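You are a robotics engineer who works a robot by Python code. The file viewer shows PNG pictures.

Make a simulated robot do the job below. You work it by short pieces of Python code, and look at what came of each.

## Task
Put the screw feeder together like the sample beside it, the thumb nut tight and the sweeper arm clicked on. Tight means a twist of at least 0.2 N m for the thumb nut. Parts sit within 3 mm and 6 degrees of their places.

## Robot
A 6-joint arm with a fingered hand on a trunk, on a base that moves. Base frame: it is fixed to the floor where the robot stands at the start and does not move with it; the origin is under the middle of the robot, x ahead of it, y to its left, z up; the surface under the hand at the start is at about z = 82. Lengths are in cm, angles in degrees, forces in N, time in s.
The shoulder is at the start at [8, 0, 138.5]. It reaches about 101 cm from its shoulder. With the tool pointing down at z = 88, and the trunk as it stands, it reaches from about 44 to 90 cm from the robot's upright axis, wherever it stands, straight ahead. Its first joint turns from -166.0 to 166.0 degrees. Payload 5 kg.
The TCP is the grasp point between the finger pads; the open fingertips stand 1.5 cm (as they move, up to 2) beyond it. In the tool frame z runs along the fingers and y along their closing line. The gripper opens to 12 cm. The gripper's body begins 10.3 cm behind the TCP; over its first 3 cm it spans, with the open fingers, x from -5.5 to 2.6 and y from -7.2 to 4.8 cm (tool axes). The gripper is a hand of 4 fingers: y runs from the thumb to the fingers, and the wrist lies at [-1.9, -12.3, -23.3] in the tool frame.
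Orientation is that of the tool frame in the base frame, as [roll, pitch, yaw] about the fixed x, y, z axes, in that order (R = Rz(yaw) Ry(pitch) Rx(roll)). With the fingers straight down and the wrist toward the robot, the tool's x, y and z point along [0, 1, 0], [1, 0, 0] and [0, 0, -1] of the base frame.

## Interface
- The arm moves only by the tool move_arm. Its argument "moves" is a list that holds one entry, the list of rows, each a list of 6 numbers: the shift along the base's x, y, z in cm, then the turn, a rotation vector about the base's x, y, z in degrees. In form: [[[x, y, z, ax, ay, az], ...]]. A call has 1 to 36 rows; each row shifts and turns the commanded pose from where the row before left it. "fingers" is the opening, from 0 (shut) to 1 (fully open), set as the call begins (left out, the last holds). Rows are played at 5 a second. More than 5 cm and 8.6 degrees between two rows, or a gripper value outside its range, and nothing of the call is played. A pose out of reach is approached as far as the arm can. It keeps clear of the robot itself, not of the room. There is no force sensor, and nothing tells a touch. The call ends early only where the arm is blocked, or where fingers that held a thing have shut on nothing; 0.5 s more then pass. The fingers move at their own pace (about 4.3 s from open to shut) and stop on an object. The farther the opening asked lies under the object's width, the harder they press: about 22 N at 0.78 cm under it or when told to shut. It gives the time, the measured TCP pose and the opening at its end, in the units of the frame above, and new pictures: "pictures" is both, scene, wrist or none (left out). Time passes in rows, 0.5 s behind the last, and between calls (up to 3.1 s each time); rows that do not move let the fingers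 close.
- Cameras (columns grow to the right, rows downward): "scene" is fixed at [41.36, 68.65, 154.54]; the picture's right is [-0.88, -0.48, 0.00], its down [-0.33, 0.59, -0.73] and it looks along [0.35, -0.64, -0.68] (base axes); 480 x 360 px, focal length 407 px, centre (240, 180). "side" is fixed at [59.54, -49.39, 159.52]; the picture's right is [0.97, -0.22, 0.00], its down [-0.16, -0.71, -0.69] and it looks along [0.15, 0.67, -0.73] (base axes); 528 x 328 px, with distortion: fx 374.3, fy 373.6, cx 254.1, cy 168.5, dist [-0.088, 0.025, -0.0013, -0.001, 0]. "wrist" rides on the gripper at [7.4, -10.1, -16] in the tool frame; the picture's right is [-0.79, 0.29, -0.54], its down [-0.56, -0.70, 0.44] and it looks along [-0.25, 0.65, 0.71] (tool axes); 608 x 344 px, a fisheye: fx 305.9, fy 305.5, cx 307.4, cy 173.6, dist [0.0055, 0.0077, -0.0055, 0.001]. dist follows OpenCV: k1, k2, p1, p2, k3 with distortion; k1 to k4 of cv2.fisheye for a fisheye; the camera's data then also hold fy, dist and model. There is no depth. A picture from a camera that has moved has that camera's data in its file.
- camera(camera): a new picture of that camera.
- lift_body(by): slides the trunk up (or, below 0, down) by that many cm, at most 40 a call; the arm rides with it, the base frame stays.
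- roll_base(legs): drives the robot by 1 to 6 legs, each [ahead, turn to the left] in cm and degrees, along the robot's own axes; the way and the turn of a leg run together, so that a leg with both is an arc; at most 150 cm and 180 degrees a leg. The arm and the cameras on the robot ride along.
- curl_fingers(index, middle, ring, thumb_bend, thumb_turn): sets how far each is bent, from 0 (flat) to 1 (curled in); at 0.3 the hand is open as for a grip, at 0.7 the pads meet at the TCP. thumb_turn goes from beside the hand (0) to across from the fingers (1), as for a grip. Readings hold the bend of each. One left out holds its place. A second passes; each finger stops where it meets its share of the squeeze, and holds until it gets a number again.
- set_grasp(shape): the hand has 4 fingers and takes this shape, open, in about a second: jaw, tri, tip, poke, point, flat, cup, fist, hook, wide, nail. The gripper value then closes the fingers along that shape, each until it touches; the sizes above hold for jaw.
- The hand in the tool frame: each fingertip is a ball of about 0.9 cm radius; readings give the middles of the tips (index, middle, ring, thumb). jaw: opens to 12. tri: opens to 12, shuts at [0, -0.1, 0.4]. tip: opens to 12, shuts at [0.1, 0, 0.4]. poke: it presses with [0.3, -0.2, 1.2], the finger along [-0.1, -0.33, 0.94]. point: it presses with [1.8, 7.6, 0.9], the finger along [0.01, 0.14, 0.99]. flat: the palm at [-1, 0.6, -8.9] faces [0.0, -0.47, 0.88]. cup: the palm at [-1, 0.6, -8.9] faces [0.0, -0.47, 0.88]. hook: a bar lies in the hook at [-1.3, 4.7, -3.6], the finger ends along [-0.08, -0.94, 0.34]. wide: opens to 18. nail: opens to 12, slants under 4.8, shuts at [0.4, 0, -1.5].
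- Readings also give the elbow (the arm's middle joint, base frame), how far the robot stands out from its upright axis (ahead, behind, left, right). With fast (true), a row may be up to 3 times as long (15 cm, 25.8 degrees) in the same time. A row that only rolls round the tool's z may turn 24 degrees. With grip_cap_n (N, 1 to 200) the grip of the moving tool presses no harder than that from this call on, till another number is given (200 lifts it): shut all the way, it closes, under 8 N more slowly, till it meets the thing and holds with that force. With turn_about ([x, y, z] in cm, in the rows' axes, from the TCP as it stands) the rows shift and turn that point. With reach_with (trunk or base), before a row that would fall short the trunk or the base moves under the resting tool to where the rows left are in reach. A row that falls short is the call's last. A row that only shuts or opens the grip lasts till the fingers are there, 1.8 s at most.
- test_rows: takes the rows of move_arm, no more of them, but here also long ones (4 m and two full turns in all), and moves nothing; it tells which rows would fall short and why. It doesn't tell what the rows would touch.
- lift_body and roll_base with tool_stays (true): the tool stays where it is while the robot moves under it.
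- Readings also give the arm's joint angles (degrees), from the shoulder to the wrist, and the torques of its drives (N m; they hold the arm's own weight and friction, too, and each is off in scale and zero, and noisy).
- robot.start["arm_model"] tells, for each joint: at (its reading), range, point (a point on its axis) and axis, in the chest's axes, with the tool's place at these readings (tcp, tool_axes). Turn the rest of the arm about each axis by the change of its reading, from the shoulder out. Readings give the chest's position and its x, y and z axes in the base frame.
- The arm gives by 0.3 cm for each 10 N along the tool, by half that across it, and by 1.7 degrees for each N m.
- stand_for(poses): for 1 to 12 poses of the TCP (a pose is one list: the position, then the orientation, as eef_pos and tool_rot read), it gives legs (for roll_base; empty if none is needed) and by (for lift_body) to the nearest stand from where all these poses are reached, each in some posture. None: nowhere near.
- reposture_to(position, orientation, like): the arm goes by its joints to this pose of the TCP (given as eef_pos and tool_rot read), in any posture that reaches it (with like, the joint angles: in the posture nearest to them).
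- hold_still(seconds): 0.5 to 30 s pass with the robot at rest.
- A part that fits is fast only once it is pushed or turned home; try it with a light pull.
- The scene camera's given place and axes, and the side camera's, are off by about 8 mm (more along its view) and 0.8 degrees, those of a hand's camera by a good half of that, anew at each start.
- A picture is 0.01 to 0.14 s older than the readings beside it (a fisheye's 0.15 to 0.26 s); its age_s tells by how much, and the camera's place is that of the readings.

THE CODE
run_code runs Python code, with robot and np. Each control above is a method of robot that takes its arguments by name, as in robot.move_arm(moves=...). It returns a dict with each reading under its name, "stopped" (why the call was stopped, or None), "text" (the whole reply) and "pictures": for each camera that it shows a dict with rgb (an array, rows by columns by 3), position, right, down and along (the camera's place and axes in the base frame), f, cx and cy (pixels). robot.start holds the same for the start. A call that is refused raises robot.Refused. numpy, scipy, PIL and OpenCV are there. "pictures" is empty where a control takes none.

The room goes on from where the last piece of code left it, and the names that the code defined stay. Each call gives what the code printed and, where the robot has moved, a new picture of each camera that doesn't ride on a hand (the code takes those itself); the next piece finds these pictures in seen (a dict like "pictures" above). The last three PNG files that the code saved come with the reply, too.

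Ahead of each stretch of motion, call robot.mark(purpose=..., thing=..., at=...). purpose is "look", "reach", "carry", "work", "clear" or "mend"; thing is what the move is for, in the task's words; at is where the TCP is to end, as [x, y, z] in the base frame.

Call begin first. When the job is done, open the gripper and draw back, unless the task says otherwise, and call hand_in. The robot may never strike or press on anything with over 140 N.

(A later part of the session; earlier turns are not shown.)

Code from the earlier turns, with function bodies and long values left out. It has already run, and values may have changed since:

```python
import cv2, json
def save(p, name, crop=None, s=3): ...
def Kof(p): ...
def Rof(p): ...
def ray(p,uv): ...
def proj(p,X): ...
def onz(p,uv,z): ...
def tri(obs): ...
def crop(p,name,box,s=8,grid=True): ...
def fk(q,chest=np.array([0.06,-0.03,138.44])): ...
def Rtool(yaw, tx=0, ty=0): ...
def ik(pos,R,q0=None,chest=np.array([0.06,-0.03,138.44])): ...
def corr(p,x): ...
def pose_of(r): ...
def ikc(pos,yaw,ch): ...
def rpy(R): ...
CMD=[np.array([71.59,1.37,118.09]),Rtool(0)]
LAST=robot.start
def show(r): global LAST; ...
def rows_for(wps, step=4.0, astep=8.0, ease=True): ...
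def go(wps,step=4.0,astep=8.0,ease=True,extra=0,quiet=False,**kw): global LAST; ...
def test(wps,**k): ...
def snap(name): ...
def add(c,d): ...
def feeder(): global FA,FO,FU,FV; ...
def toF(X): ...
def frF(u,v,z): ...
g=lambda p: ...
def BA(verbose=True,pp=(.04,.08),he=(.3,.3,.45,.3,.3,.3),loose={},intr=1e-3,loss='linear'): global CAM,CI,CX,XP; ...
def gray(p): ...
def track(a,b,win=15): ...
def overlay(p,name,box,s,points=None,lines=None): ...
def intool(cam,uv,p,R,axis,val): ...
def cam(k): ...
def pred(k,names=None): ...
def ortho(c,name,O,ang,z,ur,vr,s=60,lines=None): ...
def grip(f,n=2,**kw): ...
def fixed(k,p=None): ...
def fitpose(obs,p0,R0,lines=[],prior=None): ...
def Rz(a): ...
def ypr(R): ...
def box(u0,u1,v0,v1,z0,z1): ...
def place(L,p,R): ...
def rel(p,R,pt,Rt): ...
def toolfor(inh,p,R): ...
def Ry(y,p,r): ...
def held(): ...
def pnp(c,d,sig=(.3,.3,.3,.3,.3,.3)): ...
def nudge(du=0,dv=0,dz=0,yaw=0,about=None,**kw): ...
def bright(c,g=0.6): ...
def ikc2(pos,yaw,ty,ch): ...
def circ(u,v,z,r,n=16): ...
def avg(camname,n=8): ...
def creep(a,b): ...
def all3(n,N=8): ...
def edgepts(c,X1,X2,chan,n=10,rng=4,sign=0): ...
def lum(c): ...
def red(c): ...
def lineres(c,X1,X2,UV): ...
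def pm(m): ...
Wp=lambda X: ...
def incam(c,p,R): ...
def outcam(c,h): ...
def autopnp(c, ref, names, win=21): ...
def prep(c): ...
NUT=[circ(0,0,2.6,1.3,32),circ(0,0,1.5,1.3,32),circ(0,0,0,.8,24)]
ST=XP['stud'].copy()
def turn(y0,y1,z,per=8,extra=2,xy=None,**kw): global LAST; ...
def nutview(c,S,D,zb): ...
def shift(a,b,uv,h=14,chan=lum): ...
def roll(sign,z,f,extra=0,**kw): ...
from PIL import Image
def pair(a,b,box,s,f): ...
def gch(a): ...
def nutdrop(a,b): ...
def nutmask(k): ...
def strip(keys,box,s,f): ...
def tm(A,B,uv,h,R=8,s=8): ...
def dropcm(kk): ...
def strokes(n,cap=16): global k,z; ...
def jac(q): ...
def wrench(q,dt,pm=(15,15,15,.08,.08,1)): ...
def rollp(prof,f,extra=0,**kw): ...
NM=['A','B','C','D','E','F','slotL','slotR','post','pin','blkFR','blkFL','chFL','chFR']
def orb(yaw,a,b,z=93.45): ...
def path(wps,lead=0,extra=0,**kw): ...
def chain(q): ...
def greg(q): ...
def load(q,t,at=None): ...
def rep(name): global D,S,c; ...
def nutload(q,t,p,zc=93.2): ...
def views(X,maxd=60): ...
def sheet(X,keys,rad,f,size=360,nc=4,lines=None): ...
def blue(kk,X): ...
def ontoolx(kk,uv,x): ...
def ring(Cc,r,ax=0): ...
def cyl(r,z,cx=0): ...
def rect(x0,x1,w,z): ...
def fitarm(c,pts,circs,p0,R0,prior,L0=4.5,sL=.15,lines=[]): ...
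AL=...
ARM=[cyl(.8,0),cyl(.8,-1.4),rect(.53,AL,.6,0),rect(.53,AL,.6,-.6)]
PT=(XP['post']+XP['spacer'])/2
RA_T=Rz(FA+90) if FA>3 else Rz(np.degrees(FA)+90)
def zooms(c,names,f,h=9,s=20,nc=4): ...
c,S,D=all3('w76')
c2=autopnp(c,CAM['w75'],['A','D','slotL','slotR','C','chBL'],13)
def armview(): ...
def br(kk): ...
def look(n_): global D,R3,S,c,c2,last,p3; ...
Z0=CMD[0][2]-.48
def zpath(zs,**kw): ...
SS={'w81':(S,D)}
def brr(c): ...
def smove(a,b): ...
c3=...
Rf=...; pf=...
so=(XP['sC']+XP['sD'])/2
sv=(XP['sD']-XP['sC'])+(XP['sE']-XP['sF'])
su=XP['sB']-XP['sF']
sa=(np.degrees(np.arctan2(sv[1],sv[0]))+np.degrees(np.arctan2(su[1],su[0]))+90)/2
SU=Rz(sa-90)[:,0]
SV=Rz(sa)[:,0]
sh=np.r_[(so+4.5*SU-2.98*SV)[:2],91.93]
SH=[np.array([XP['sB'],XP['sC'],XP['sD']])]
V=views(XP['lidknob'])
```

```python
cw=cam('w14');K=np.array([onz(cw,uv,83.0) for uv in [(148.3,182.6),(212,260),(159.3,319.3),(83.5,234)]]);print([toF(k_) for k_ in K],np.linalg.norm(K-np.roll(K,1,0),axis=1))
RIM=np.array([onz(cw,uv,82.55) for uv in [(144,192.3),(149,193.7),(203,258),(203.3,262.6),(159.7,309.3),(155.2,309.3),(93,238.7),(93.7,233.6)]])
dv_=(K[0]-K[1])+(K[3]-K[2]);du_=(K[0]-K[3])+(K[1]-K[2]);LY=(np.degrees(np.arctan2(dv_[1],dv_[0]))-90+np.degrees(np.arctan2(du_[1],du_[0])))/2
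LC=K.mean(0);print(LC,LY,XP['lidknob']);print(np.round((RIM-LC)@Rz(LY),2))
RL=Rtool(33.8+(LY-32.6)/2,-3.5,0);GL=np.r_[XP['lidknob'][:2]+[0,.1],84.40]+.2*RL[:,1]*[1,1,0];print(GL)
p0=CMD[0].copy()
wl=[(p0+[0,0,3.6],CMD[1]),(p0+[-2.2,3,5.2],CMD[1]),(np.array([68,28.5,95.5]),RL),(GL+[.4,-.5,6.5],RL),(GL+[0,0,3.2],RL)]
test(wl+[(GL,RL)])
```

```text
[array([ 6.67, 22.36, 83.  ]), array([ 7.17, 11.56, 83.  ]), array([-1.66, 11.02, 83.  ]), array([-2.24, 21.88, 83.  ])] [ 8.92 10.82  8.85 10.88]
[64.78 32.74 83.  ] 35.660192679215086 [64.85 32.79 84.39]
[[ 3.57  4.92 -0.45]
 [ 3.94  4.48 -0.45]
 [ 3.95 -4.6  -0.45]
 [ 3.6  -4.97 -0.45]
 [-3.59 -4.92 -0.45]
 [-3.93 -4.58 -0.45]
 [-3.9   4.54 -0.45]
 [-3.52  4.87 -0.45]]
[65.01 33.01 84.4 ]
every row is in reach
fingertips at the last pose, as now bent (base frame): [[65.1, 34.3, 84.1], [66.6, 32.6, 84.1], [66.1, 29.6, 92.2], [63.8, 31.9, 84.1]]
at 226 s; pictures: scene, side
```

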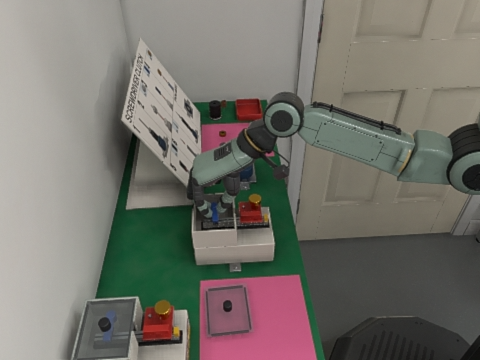

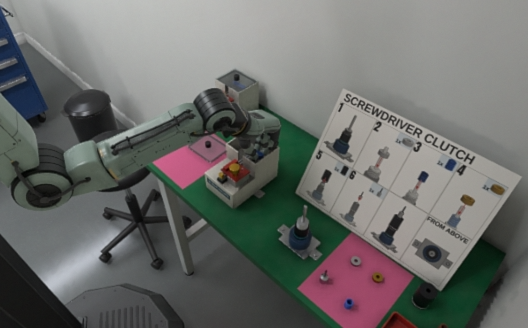

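```python
robot.mark(purpose='clear',thing='sweeper arm',at=(p0+[0,0,3.6]).tolist())
r=path([(p0+[0,0,dz],CMD[1]) for dz in (.4,1.2,2.3,3.6)],lead=1,fingers=0.155)
c,S,D=all3('w84');SS['w84']=(S,D);smove('w81','w84')
if not r['stopped']:
    GL=np.r_[64.81+.05,32.77+.1,84.40]+.15*RL[:,1]*[1,1,0]
    robot.mark(purpose='reach',thing='lid',at=GL.tolist())
    r=go(wl[1:3]+[(GL+[.4,-.5,6.5],RL),(GL+[0,0,3.0],RL)],step=3.6,extra=2,fingers=0.22,grip_cap_n=8)
    c,S,D=all3('w85');SS['w85']=(S,D);smove('w81','w85')
    LID=[rect(-4.46,4.46,5.44,0),cyl(.8,1.4),cyl(.8,0),rect(-3.93,3.93,4.92,-.45)]
    overlay(bright(c,.8),'a.png',(190,150,400,344),5,None,place(LID,LC,Rz(LY)))
    L=place(ARM[::2],np.r_[PT[:2],91.95],RA_T)
    overlay(bright(S,.7),'b.png',(185,180,275,240),14,None,L+place(NUT[:1],np.r_[ST[:2],91.1],np.eye(3)));overlay(bright(D,.7),'c.png',(210,122,285,188),14,None,L+place(NUT[:1],np.r_[ST[:2],91.1],np.eye(3)))
```

```text
t 227.8 stop None pos [76.66 18.25 95.61] d [ 0.06 -0.2  -0.02] drot [-0.12 -0.32  0.29] w 1.96
  q [-13.1, 5.8, 0.0, 102.5, 13.0, -68.2, -20.8] tq [-0.39, 15.93, 1.05, 9.13, 0.38, 1.22, 0.01] bend [0.65, 0.63, 0.95, 0.63, 1.0] 
  tips [[1.09, 1.75, 0.42], [-1.14, 1.97, 0.52], [-3.39, -0.76, -6.6], [0.06, -1.9, 0.34]] chest [17.0, 0.03, 150.98]
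scene tip [ 0.2  -0.25] [ 0.05 -0.25] hub [0.   0.25] side hub [-1.3   0.05]
t 230.0 stop None pos [64.95 32.87 87.51] d [-0.03 -0.09  0.11] drot [-0.3  -0.09  0.07] w 2.56
  q [-38.1, 0.0, 0.0, 96.1, -2.4, -55.8, 3.2] tq [0.15, 13.47, 0.76, 9.92, -0.09, 1.35, -0.01] bend [0.61, 0.61, 0.95, 0.61, 1.0] 
  tips [[1.02, 2.26, 0.44], [-1.17, 2.26, 0.47], [-3.39, -0.76, -6.6], [-0.01, -2.34, 0.37]] chest [16.96, 0.02, 150.98]
scene tip [ 0.25 -0.3 ] [ 0.05 -0.35] hub [-0.15  0.15] side hub [-0.85  0.1 ]
at 230 s; pictures: scene, side, a.png, b.png, c.png
```

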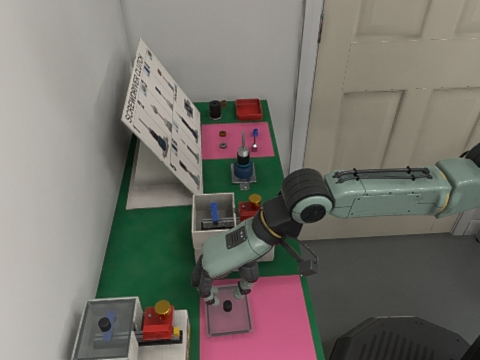

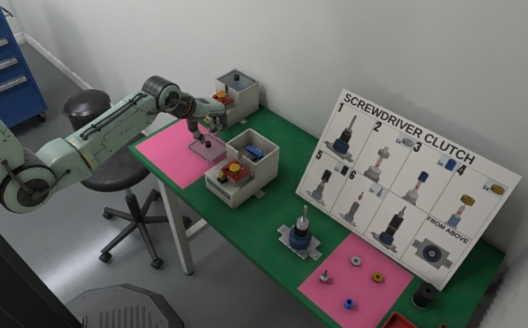

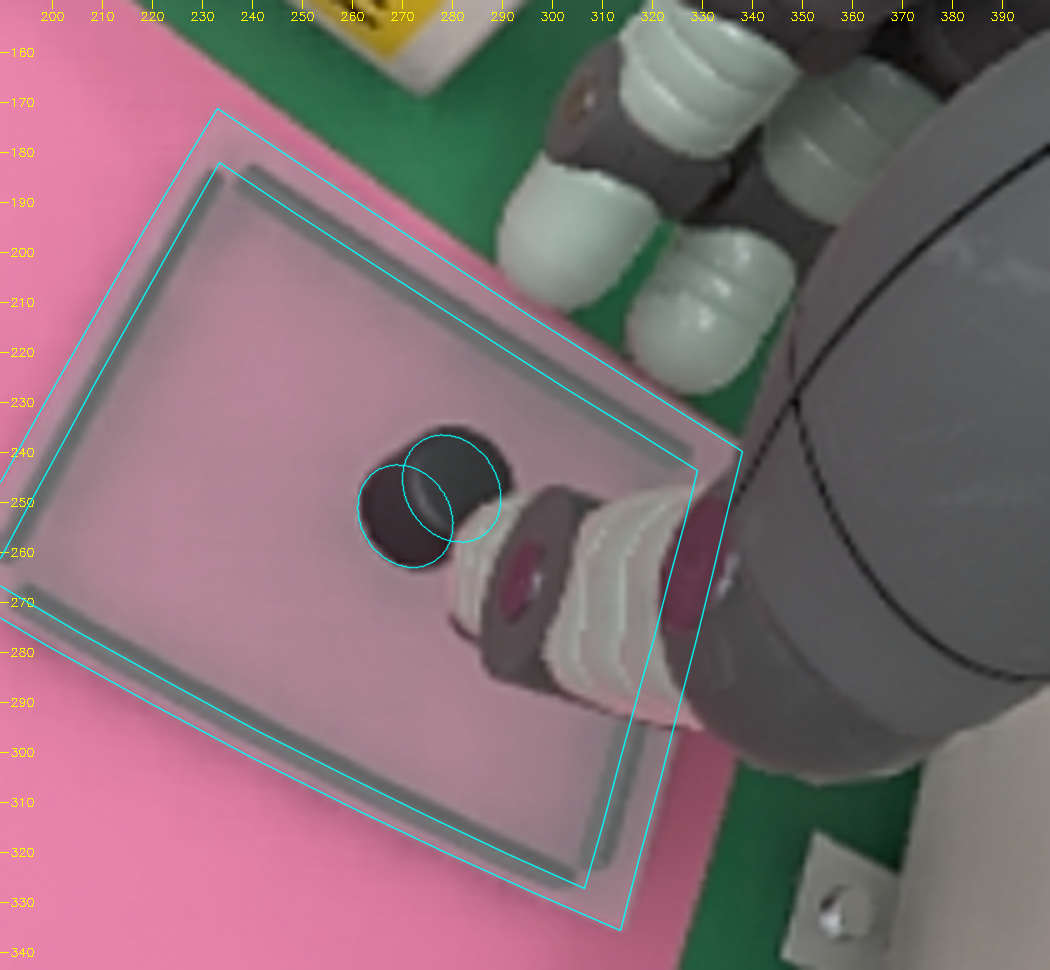

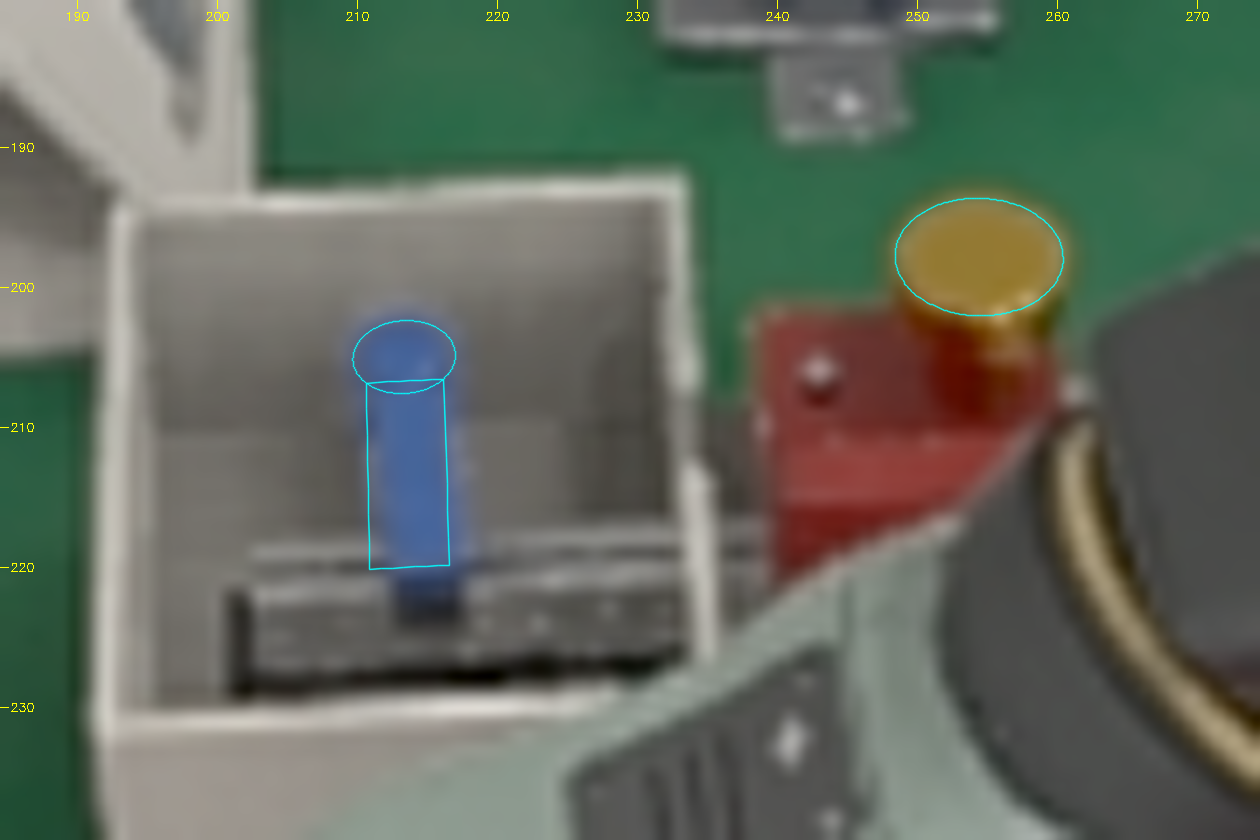

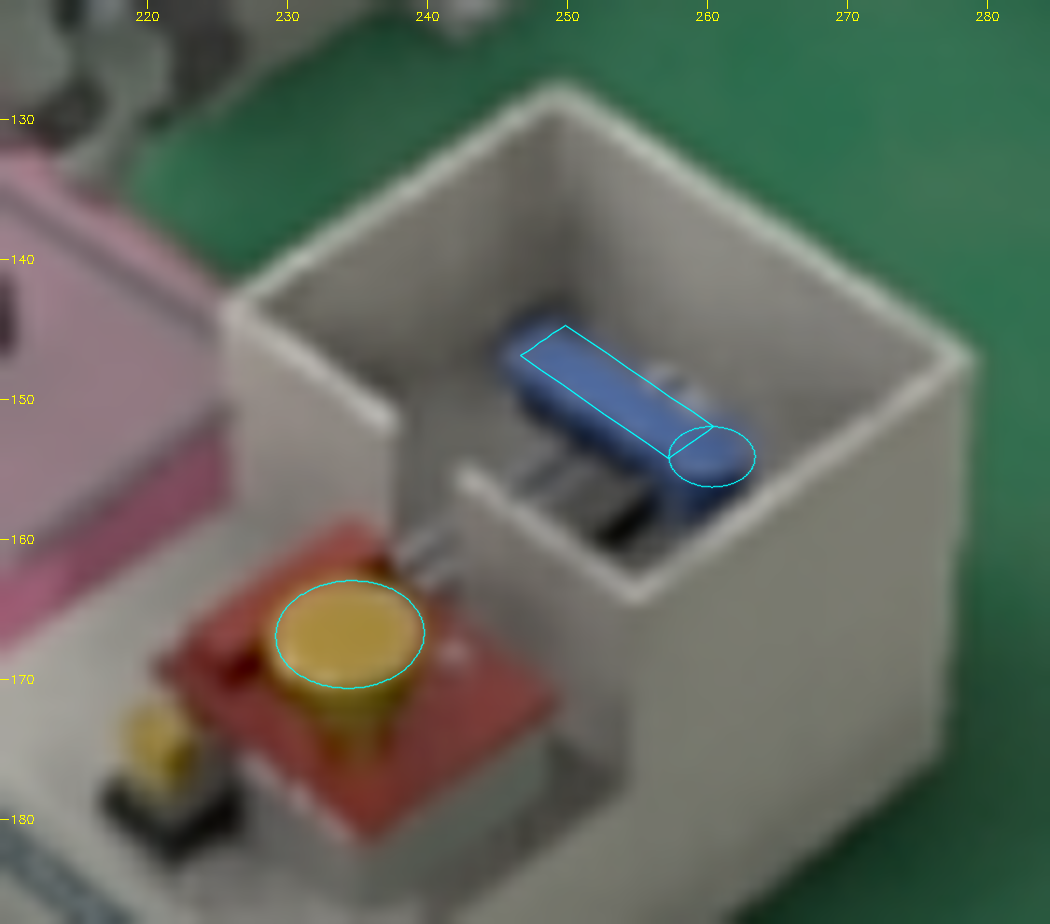

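```python
p,R=pose_of(LAST);KN=np.r_[LC[:2]+[.02,.02],84.1];print(R.T@(KN-p))
GL[2]=84.42
r=go([(GL,RL)],step=1.2,extra=0);p,R=pose_of(LAST);kn=R.T@(KN-p);print(kn)
if not r['stopped'] and abs(kn[0])<.3:
    r=grip(0.0,n=2,grip_cap_n=8)
c,S,D=all3('w86')
overlay(bright(c,.8),'a.png',(190,120,400,344),5,None,place(LID,LC,Rz(LY)));crop(bright(cam('w85'),.9),'b.png',(175,160,345,344),6)
```

```text
[ 0.02 -0.39  3.39]
t 231.1 stop None pos [65.06 32.79 84.62] d [ 0.08 -0.17  0.2 ] drot [-0.3  -0.09  0.07] w 2.54
  q [-38.0, 0.2, 0.0, 91.0, -2.4, -50.8, 3.3] tq [-0.2, 12.6, 0.85, 8.5, -0.18, 1.17, -0.05] bend [0.61, 0.61, 0.95, 0.61, 1.0] 
  tips [[1.02, 2.26, 0.44], [-1.17, 2.26, 0.47], [-3.39, -0.76, -6.6], [-0.03, -2.31, 0.3]] chest [16.93, -0.12, 150.94]
[ 0.13 -0.26  0.5 ]
t 233.0 stop None pos [65.05 32.81 84.59] d [ 0.07 -0.15  0.17] drot [-0.33 -0.23  0.07] w 0.67
  q [-38.0, 0.2, 0.0, 91.0, -2.5, -50.7, 3.4] tq [0.5, 11.85, 0.64, 8.03, -0.33, 0.97, -0.12] bend [0.67, 0.7, 0.99, 0.64, 1.0] 
  tips [[1.18, 1.03, 0.56], [-1.04, 0.71, 0.41], [-3.28, -0.86, -7.32], [0.01, -2.0, 0.28]] chest [16.95, -0.09, 150.93]
at 233 s; pictures: scene, side, a.png, b.png
```

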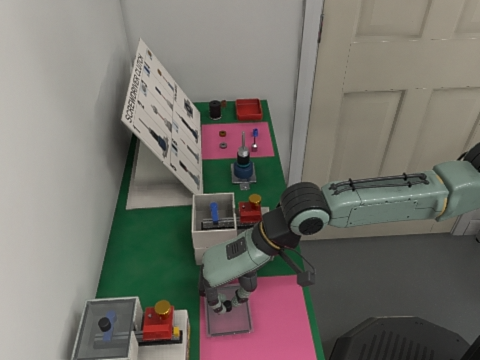

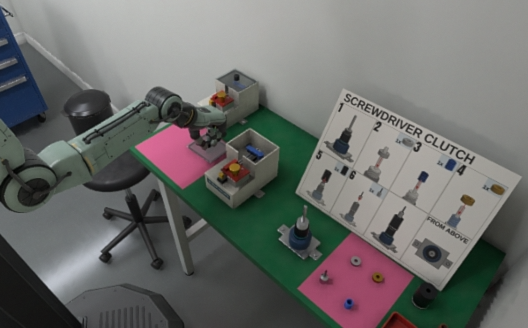

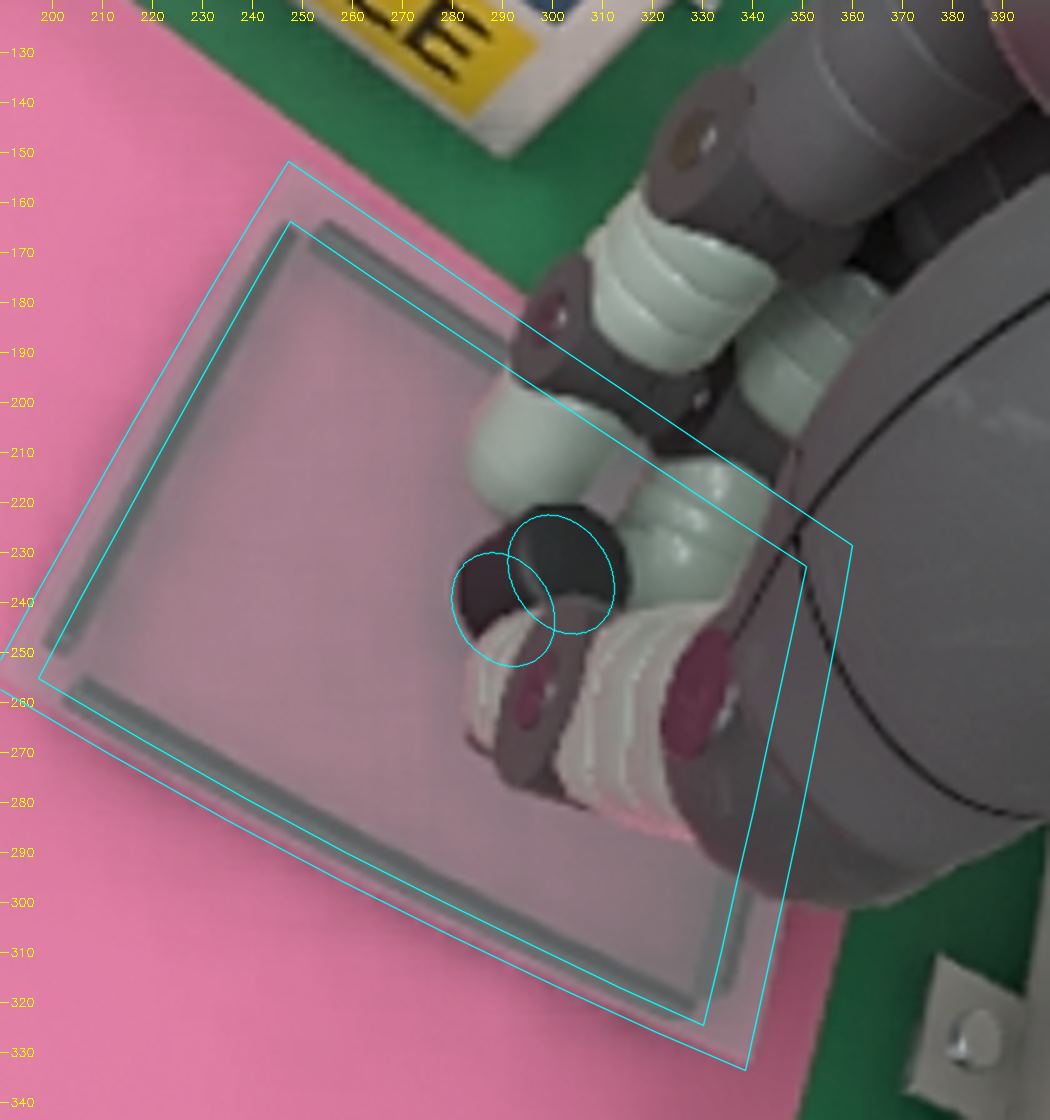

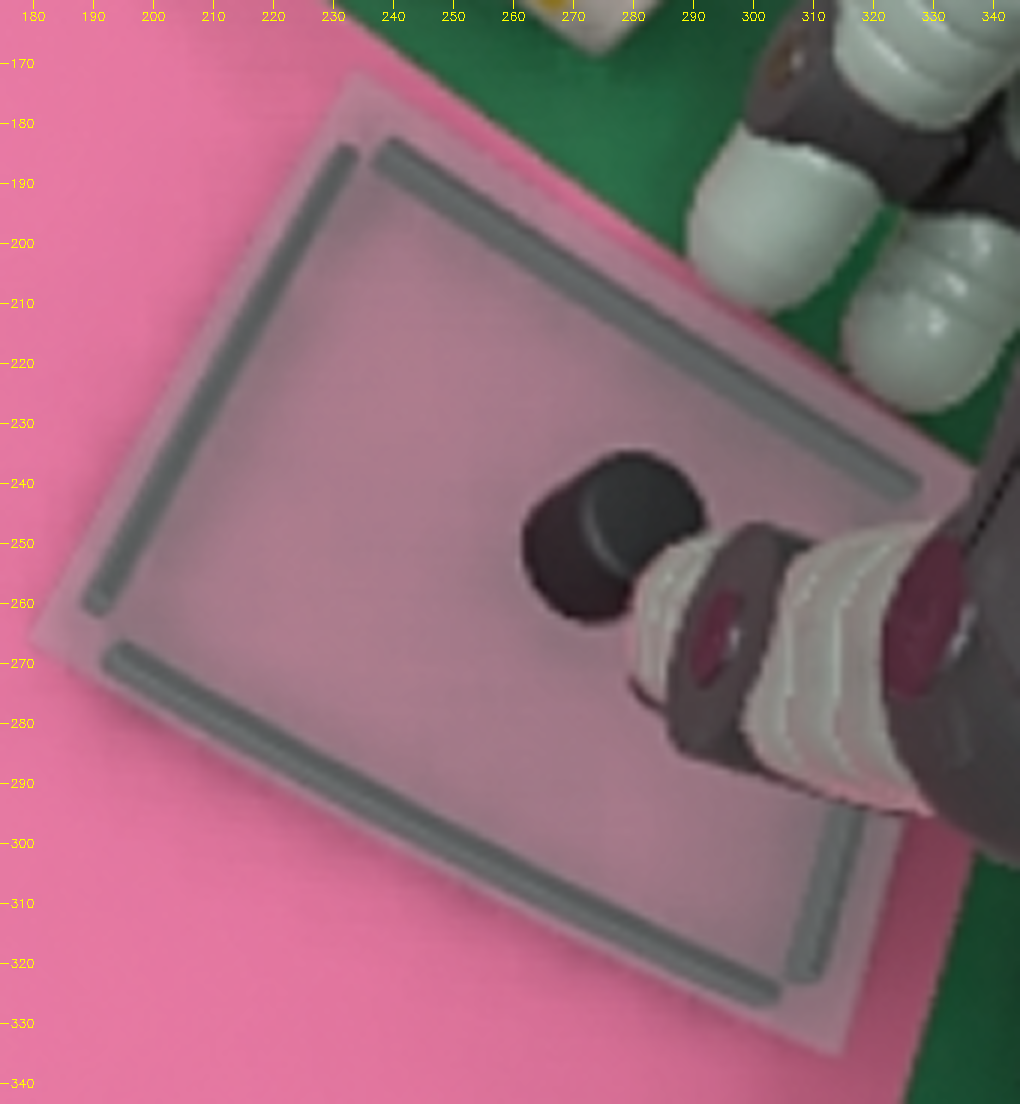

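```python
inh=rel(LC,Rz(LY),*pose_of(LAST));HC=np.mean([XP[n_] for n_ in 'ABCD'],0);RF=RA_T@Rz(-90);print(toF(HC))
pT,RT=toolfor(inh,np.r_[HC[:2],94.5],RF);pT=pT+[0,.12,-.1];print(pT,ypr(RT))
p0=CMD[0].copy()
wps=[(p0+[.3,-.6,8],RL),(p0+[1.8,-3,12.2],RL),(pT+[-4,5.5,1.3],RT),(pT+[-.5,.7,.8],RT),(pT,RT)]
robot.mark(purpose='carry',thing='lid',at=(pT-[0,0,1.1]).tolist())
CMD[0]=p0+[0,0,.8];rows=[[0,0,.8,0,0,0]]+rows_for(wps,2.8,8)+[[0.]*6]*2;CMD[0]=p0
t=robot.test_rows(moves=[rows]);print(t['text'])
if 'every row is in reach' in t['text']:
    r=robot.move_arm(moves=[rows]);CMD[0],CMD[1]=pT.copy(),RT;show(r);FREE=r
    c,S,D=all3('w87');ph,Rh=held();SS['w87']=(S,D)
    overlay(bright(c,.8),'a.png',(170,130,400,344),5,{n_:proj(c,XP[n_]) for n_ in NM},place(LID,ph,Rh))
    overlay(bright(S,.8),'b.png',(182,175,245,240),16,None,place(LID[:1],ph,Rh));overlay(bright(D,.8),'c.png',(218,115,285,175),16,None,place(LID[:1],ph,Rh))
```

```text
[ 4.45  0.01 93.17]
[75.7  19.91 95.99] [122.33   0.4  176.5 ]
every row is in reach
fingertips at the last pose, as now bent (base frame): [[75.9, 21.3, 95.5], [76.9, 19.2, 95.7], [76.4, 16.4, 103.3], [74.1, 18.7, 95.6]]
t 236.3 stop None pos [75.64 19.82 96.05] d [-0.06 -0.09  0.06] drot [-0.34 -0.21  0.17] w 0.83
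  q [-15.5, 6.1, 0.0, 103.3, 11.0, -70.3, -17.3] tq [-0.43, 14.87, 0.74, 9.52, 0.24, 1.22, 0.09] bend [0.68, 0.71, 1.0, 0.64, 1.0] 
  tips [[1.16, 1.0, 0.52], [-1.21, 0.64, 0.43], [-3.28, -0.6, -7.71], [0.01, -1.86, 0.25]] chest [16.94, 0.08, 150.8]
at 236 s; pictures: scene, side, a.png, b.png, c.png
```

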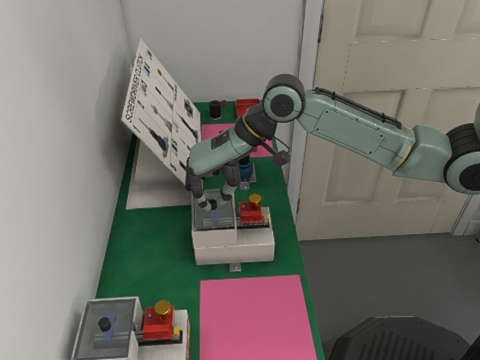

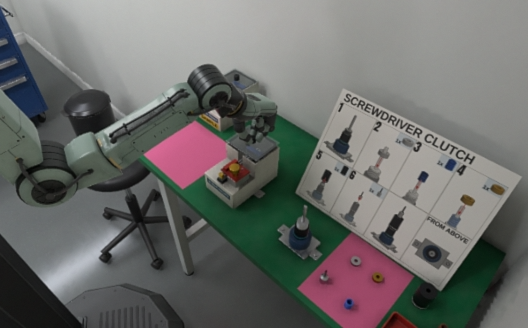

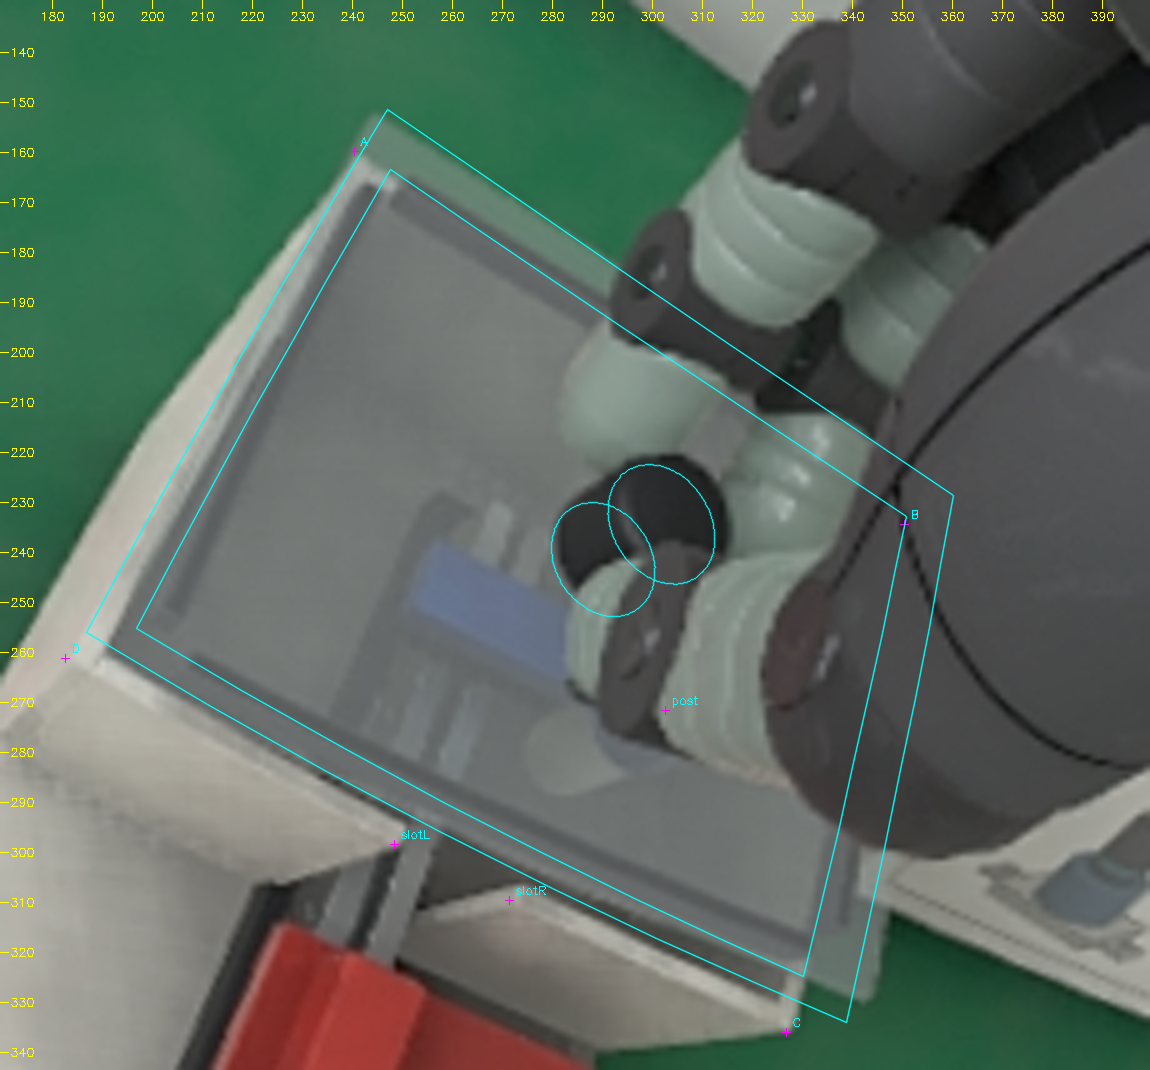

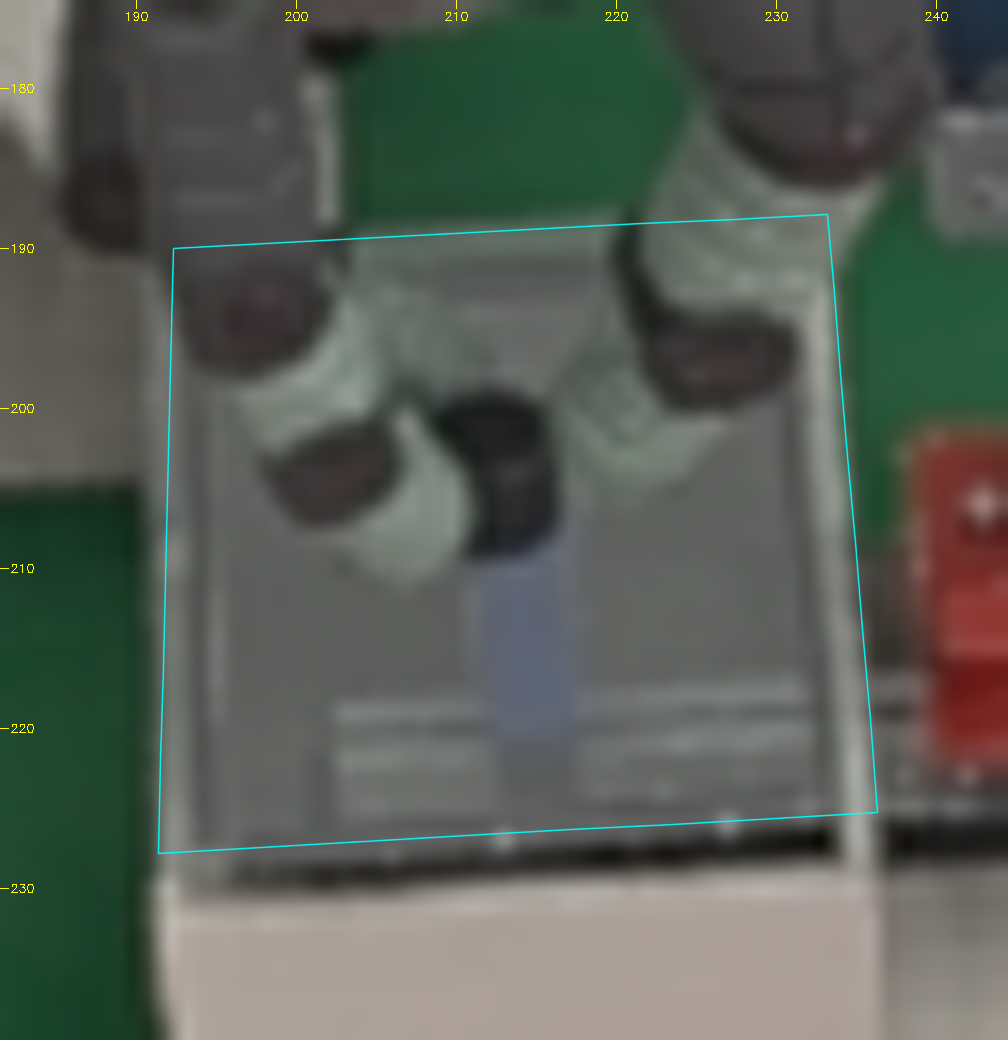

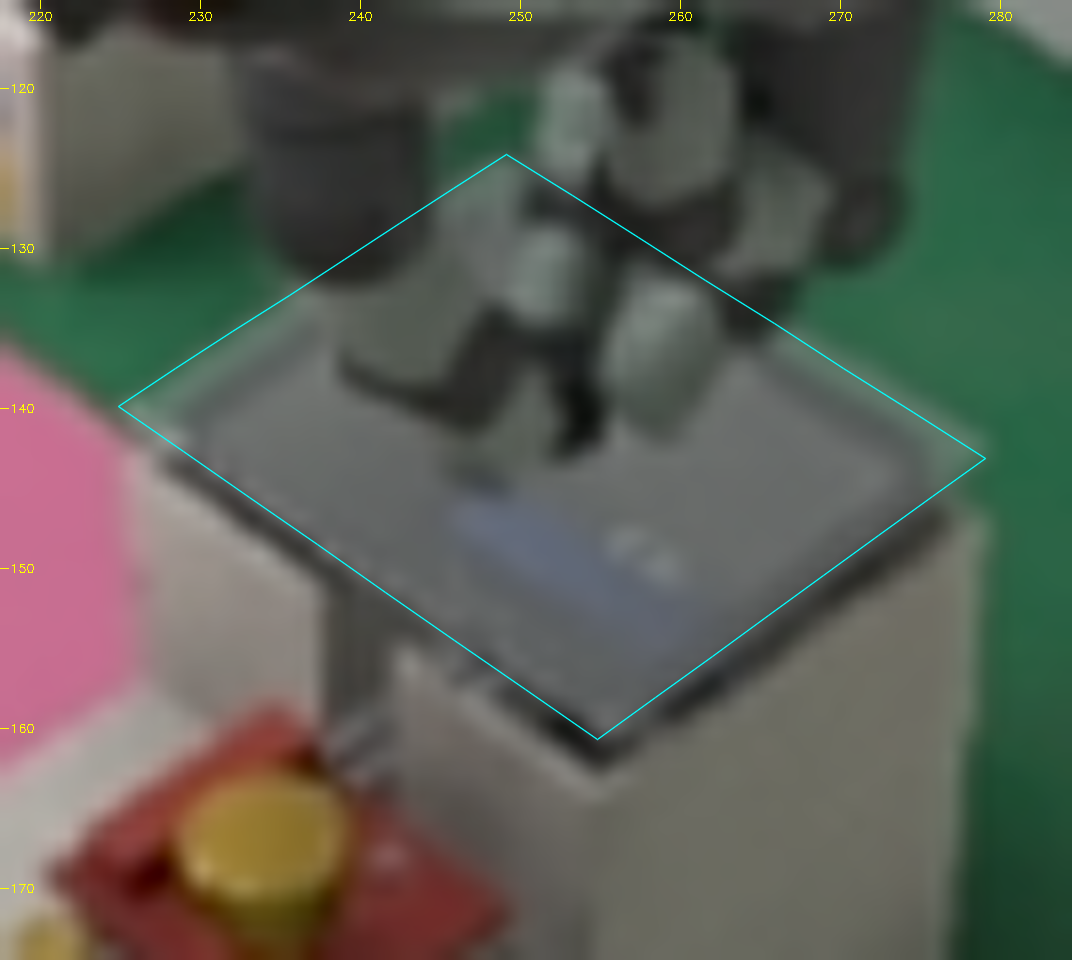

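```python
def zat(c,uvs,f,h=12,s=15,nc=4,ch=None):
    ims=[]
    for uv in uvs:
        u,v=int(round(uv[0])),int(round(uv[1]));a=np.pad(c['rgb'].astype(float),((40,40),(40,40),(0,0)),'edge')[v-h+40:v+h+40,u-h+40:u+h+40]
        a=(a-np.percentile(a,1))/(np.percentile(a,99)-np.percentile(a,1));im=cv2.resize(np.clip(255*np.clip(a,0,1)**.8,0,255).astype(np.uint8),None,fx=s,fy=s,interpolation=cv2.INTER_CUBIC).copy()
        for t in range(-h,h):
            if (u+t)%5==0: x=int((t+h+.5)*s);cv2.line(im,(x,0),(x,6),(255,255,0));cv2.putText(im,str(u+t),(x-12,18),0,.4,(255,255,0))
            if (v+t)%5==0: y=int((t+h+.5)*s);cv2.line(im,(0,y),(6,y),(255,255,0));cv2.putText(im,str(v+t),(8,y+4),0,.4,(255,255,0))
        ims.append(im)
    o=Image.new('RGB',(2*h*s*nc,2*h*s*((len(ims)+nc-1)//nc)))
    for i,m in enumerate(ims): o.paste(Image.fromarray(m),(2*h*s*(i%nc),2*h*s*(i//nc)))
    o.save(f)
U=[(248,162),(198,256),(336,323)]
zat(cam('w86'),U,'a.png',18,13,3);zat(c,U,'b.png',18,13,3)
zooms(c,['A','D','slotL','slotR','C'],'c.png')
```

```text
at 236 s; pictures: a.png, b.png, c.png
```

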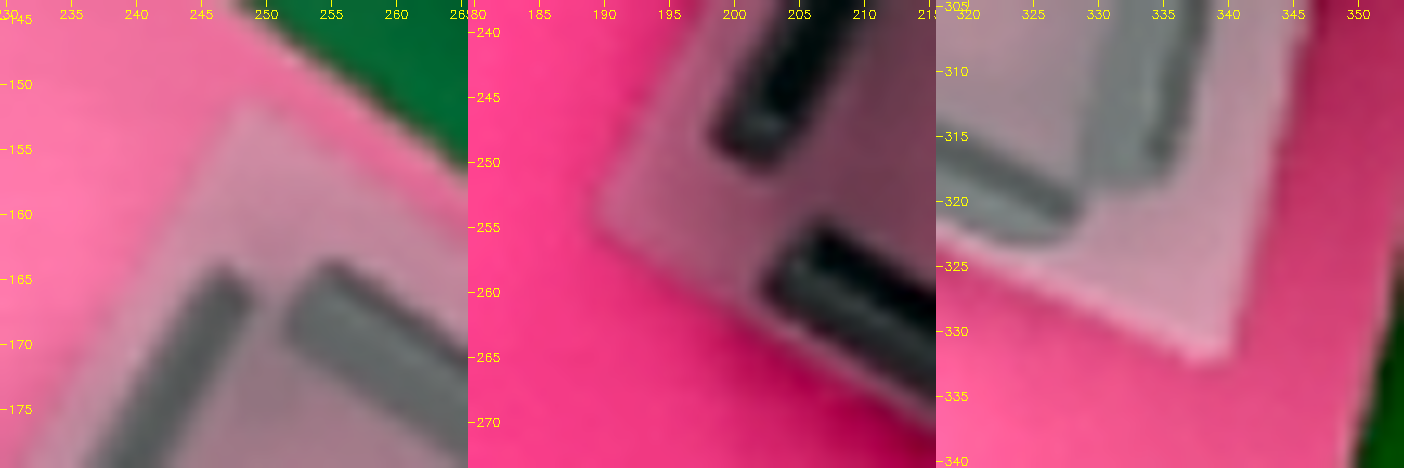

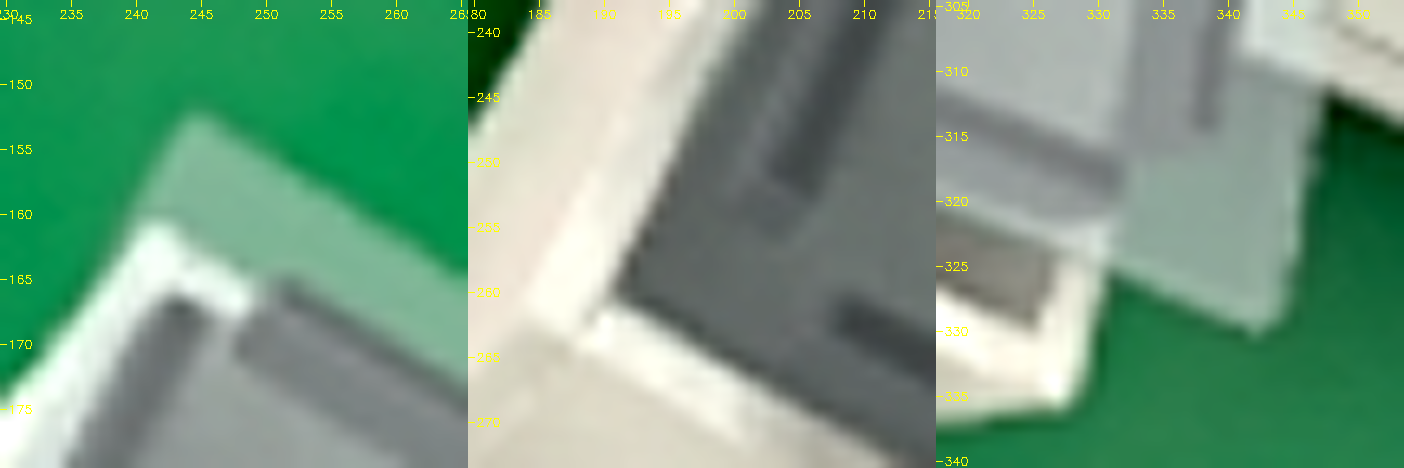

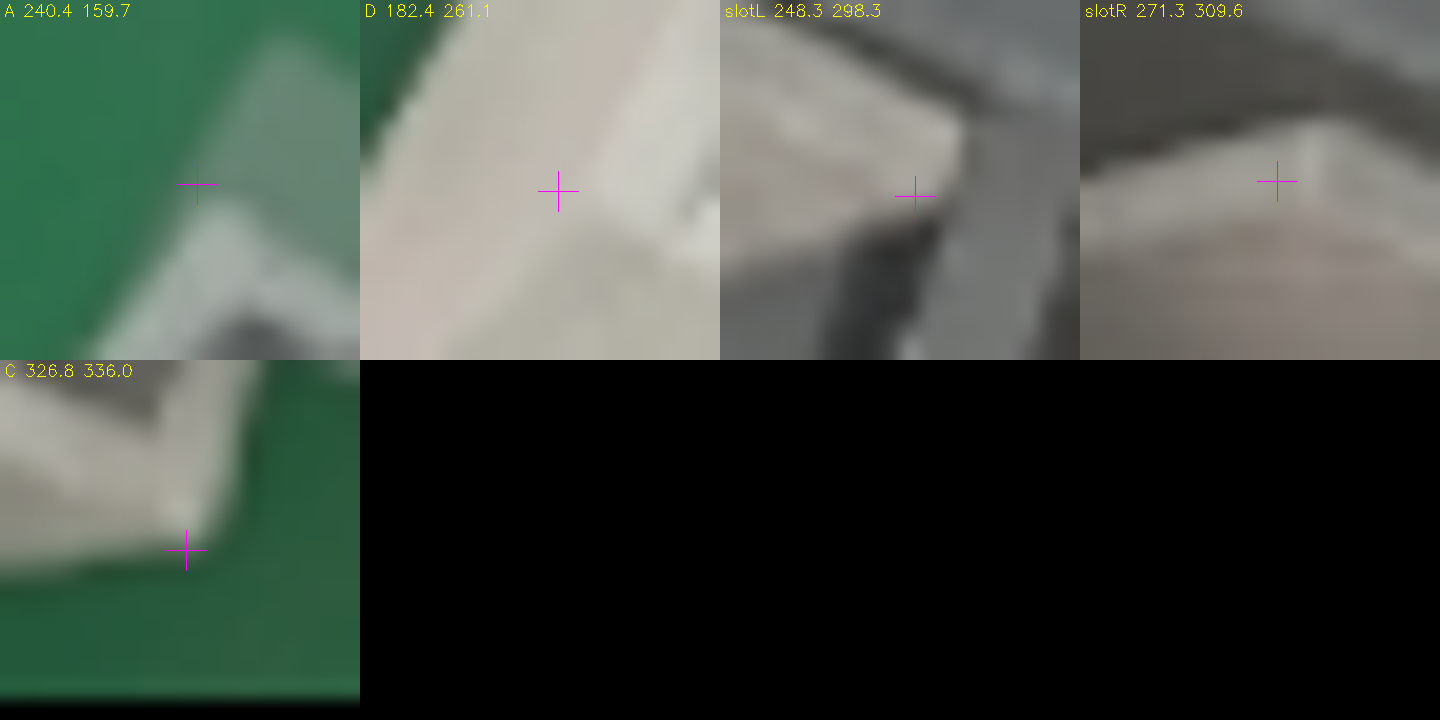

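```python
c6=cam('w86')
p6,R6=fitpose([(c6,(4.46,5.44,0),(248.3,150.6),.5),(c6,(-4.46,5.44,-.1),(188.7,255),.5),(c6,(-4.46,-5.44,-.05),(340,332.5),.5)],LC,Rz(LY),[],[.3,.3,.1,.003,.003,.05]);print(p6,ypr(R6))
def onl(uv,zz): return R6.T@(onz(c6,uv,p6[2]+zz)-p6)
FE=[((248.3,150.6),0,(244.6,151.3)),((255,163.2),-.25,(251.5,164.6)),((251.3,169.3),-.75,(247.5,170.7)),((202.7,251.2),-.75,(203.8,255.8)),((206.8,254.2),-.25,(208.7,259.8)),((329,320.2),-.25,(332.3,317.5)),((335.6,318),-.25,(339.2,315)),((340,332.5),-.05,(343.8,330.2)),((304,232.5),1.6,(304.1,232.6))]
print(np.round([onl(a,zz) for a,zz,b_ in FE],2))
c2=pnp(c,{'A':(241.3,159.9),'D':(183.8,261.8),'slotL':(249.5,298.6),'slotR':(272.5,310.7),'C':(328.0,335.8)},(.08,.08,.08,.15,.15,.15));CAM['w87']=c2
obs=[(c2,onl(a,zz),b_,.6) for a,zz,b_ in FE]+[(D,(4.46,-5.44,0),(279,142.5),.6),(D,(-4.46,5.44,0),(225.3,139.8),.6),(D,(-4.46,-5.44,0),(254.9,160.0),.6)]
ln=[(S,(-4,5.44,0),(4,5.44,0),(213,227),.5),(S,(-4,5.44,0),(4,5.44,0),(227,226.2),.5),(S,(-4,-5.44,0),(4,-5.44,0),(210,188.6),.5),(S,(-4,-5.44,0),(4,-5.44,0),(219,188.0),.5),(S,(4.46,-5,0),(4.46,5,0),(190.7,200),.7)]
p3,R3=fitpose(obs,ph,Rh,ln,[.3,.3,.2,.05,.05,.1]);print(toF(p3),ypr(R3),ypr(RF),toF(ph))
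overlay(bright(c2,.8),'a.png',(170,130,400,344),5,{n_:proj(c2,XP[n_]) for n_ in NM},place(LID,p3,R3))
overlay(bright(S,.8),'b.png',(182,175,245,240),12,None,place(LID[:1],p3,R3));overlay(bright(D,.8),'c.png',(218,115,285,175),12,None,place(LID[:1],p3,R3))
```

```text
res [ 0.44  0.1  -0.17  0.35 -0.42 -0.43  0.36  0.04  0.8  -0.2   0.11  0.02]
[64.89 32.75 83.08] [35.73  0.03 -0.02]
[[ 4.45  5.46  0.  ]
 [ 4.04  4.55 -0.25]
 [ 3.79  4.5  -0.75]
 [-3.54  4.77 -0.75]
 [-3.77  4.54 -0.25]
 [-3.89 -4.5  -0.25]
 [-3.54 -4.99 -0.25]
 [-4.47 -5.46 -0.05]
 [-0.1   0.07  1.6 ]]
pnp [-0.06 -0.03  0.   -0.01 -0.04  0.05] shift [-0.03  0.05 -0.02] rms 0.29385437157286076
res [-0.69  0.96 -0.07 -0.55  0.78 -0.31 -0.11  0.45 -0.98 -1.26  0.39  1.05
 -0.46  0.94  0.31 -0.67 -0.07 -0.39  0.79 -0.88 -0.26  1.36  2.86  0.18
 -0.44 -1.56  0.69  0.28  0.18  0.41  0.2  -0.06 -0.24  0.02  0.48]
[ 4.55  0.04 94.45] [35.54  0.43 -0.93] [32.59  0.    0.  ] [ 4.41  0.06 94.46]
at 236 s; pictures: a.png, b.png, c.png
```

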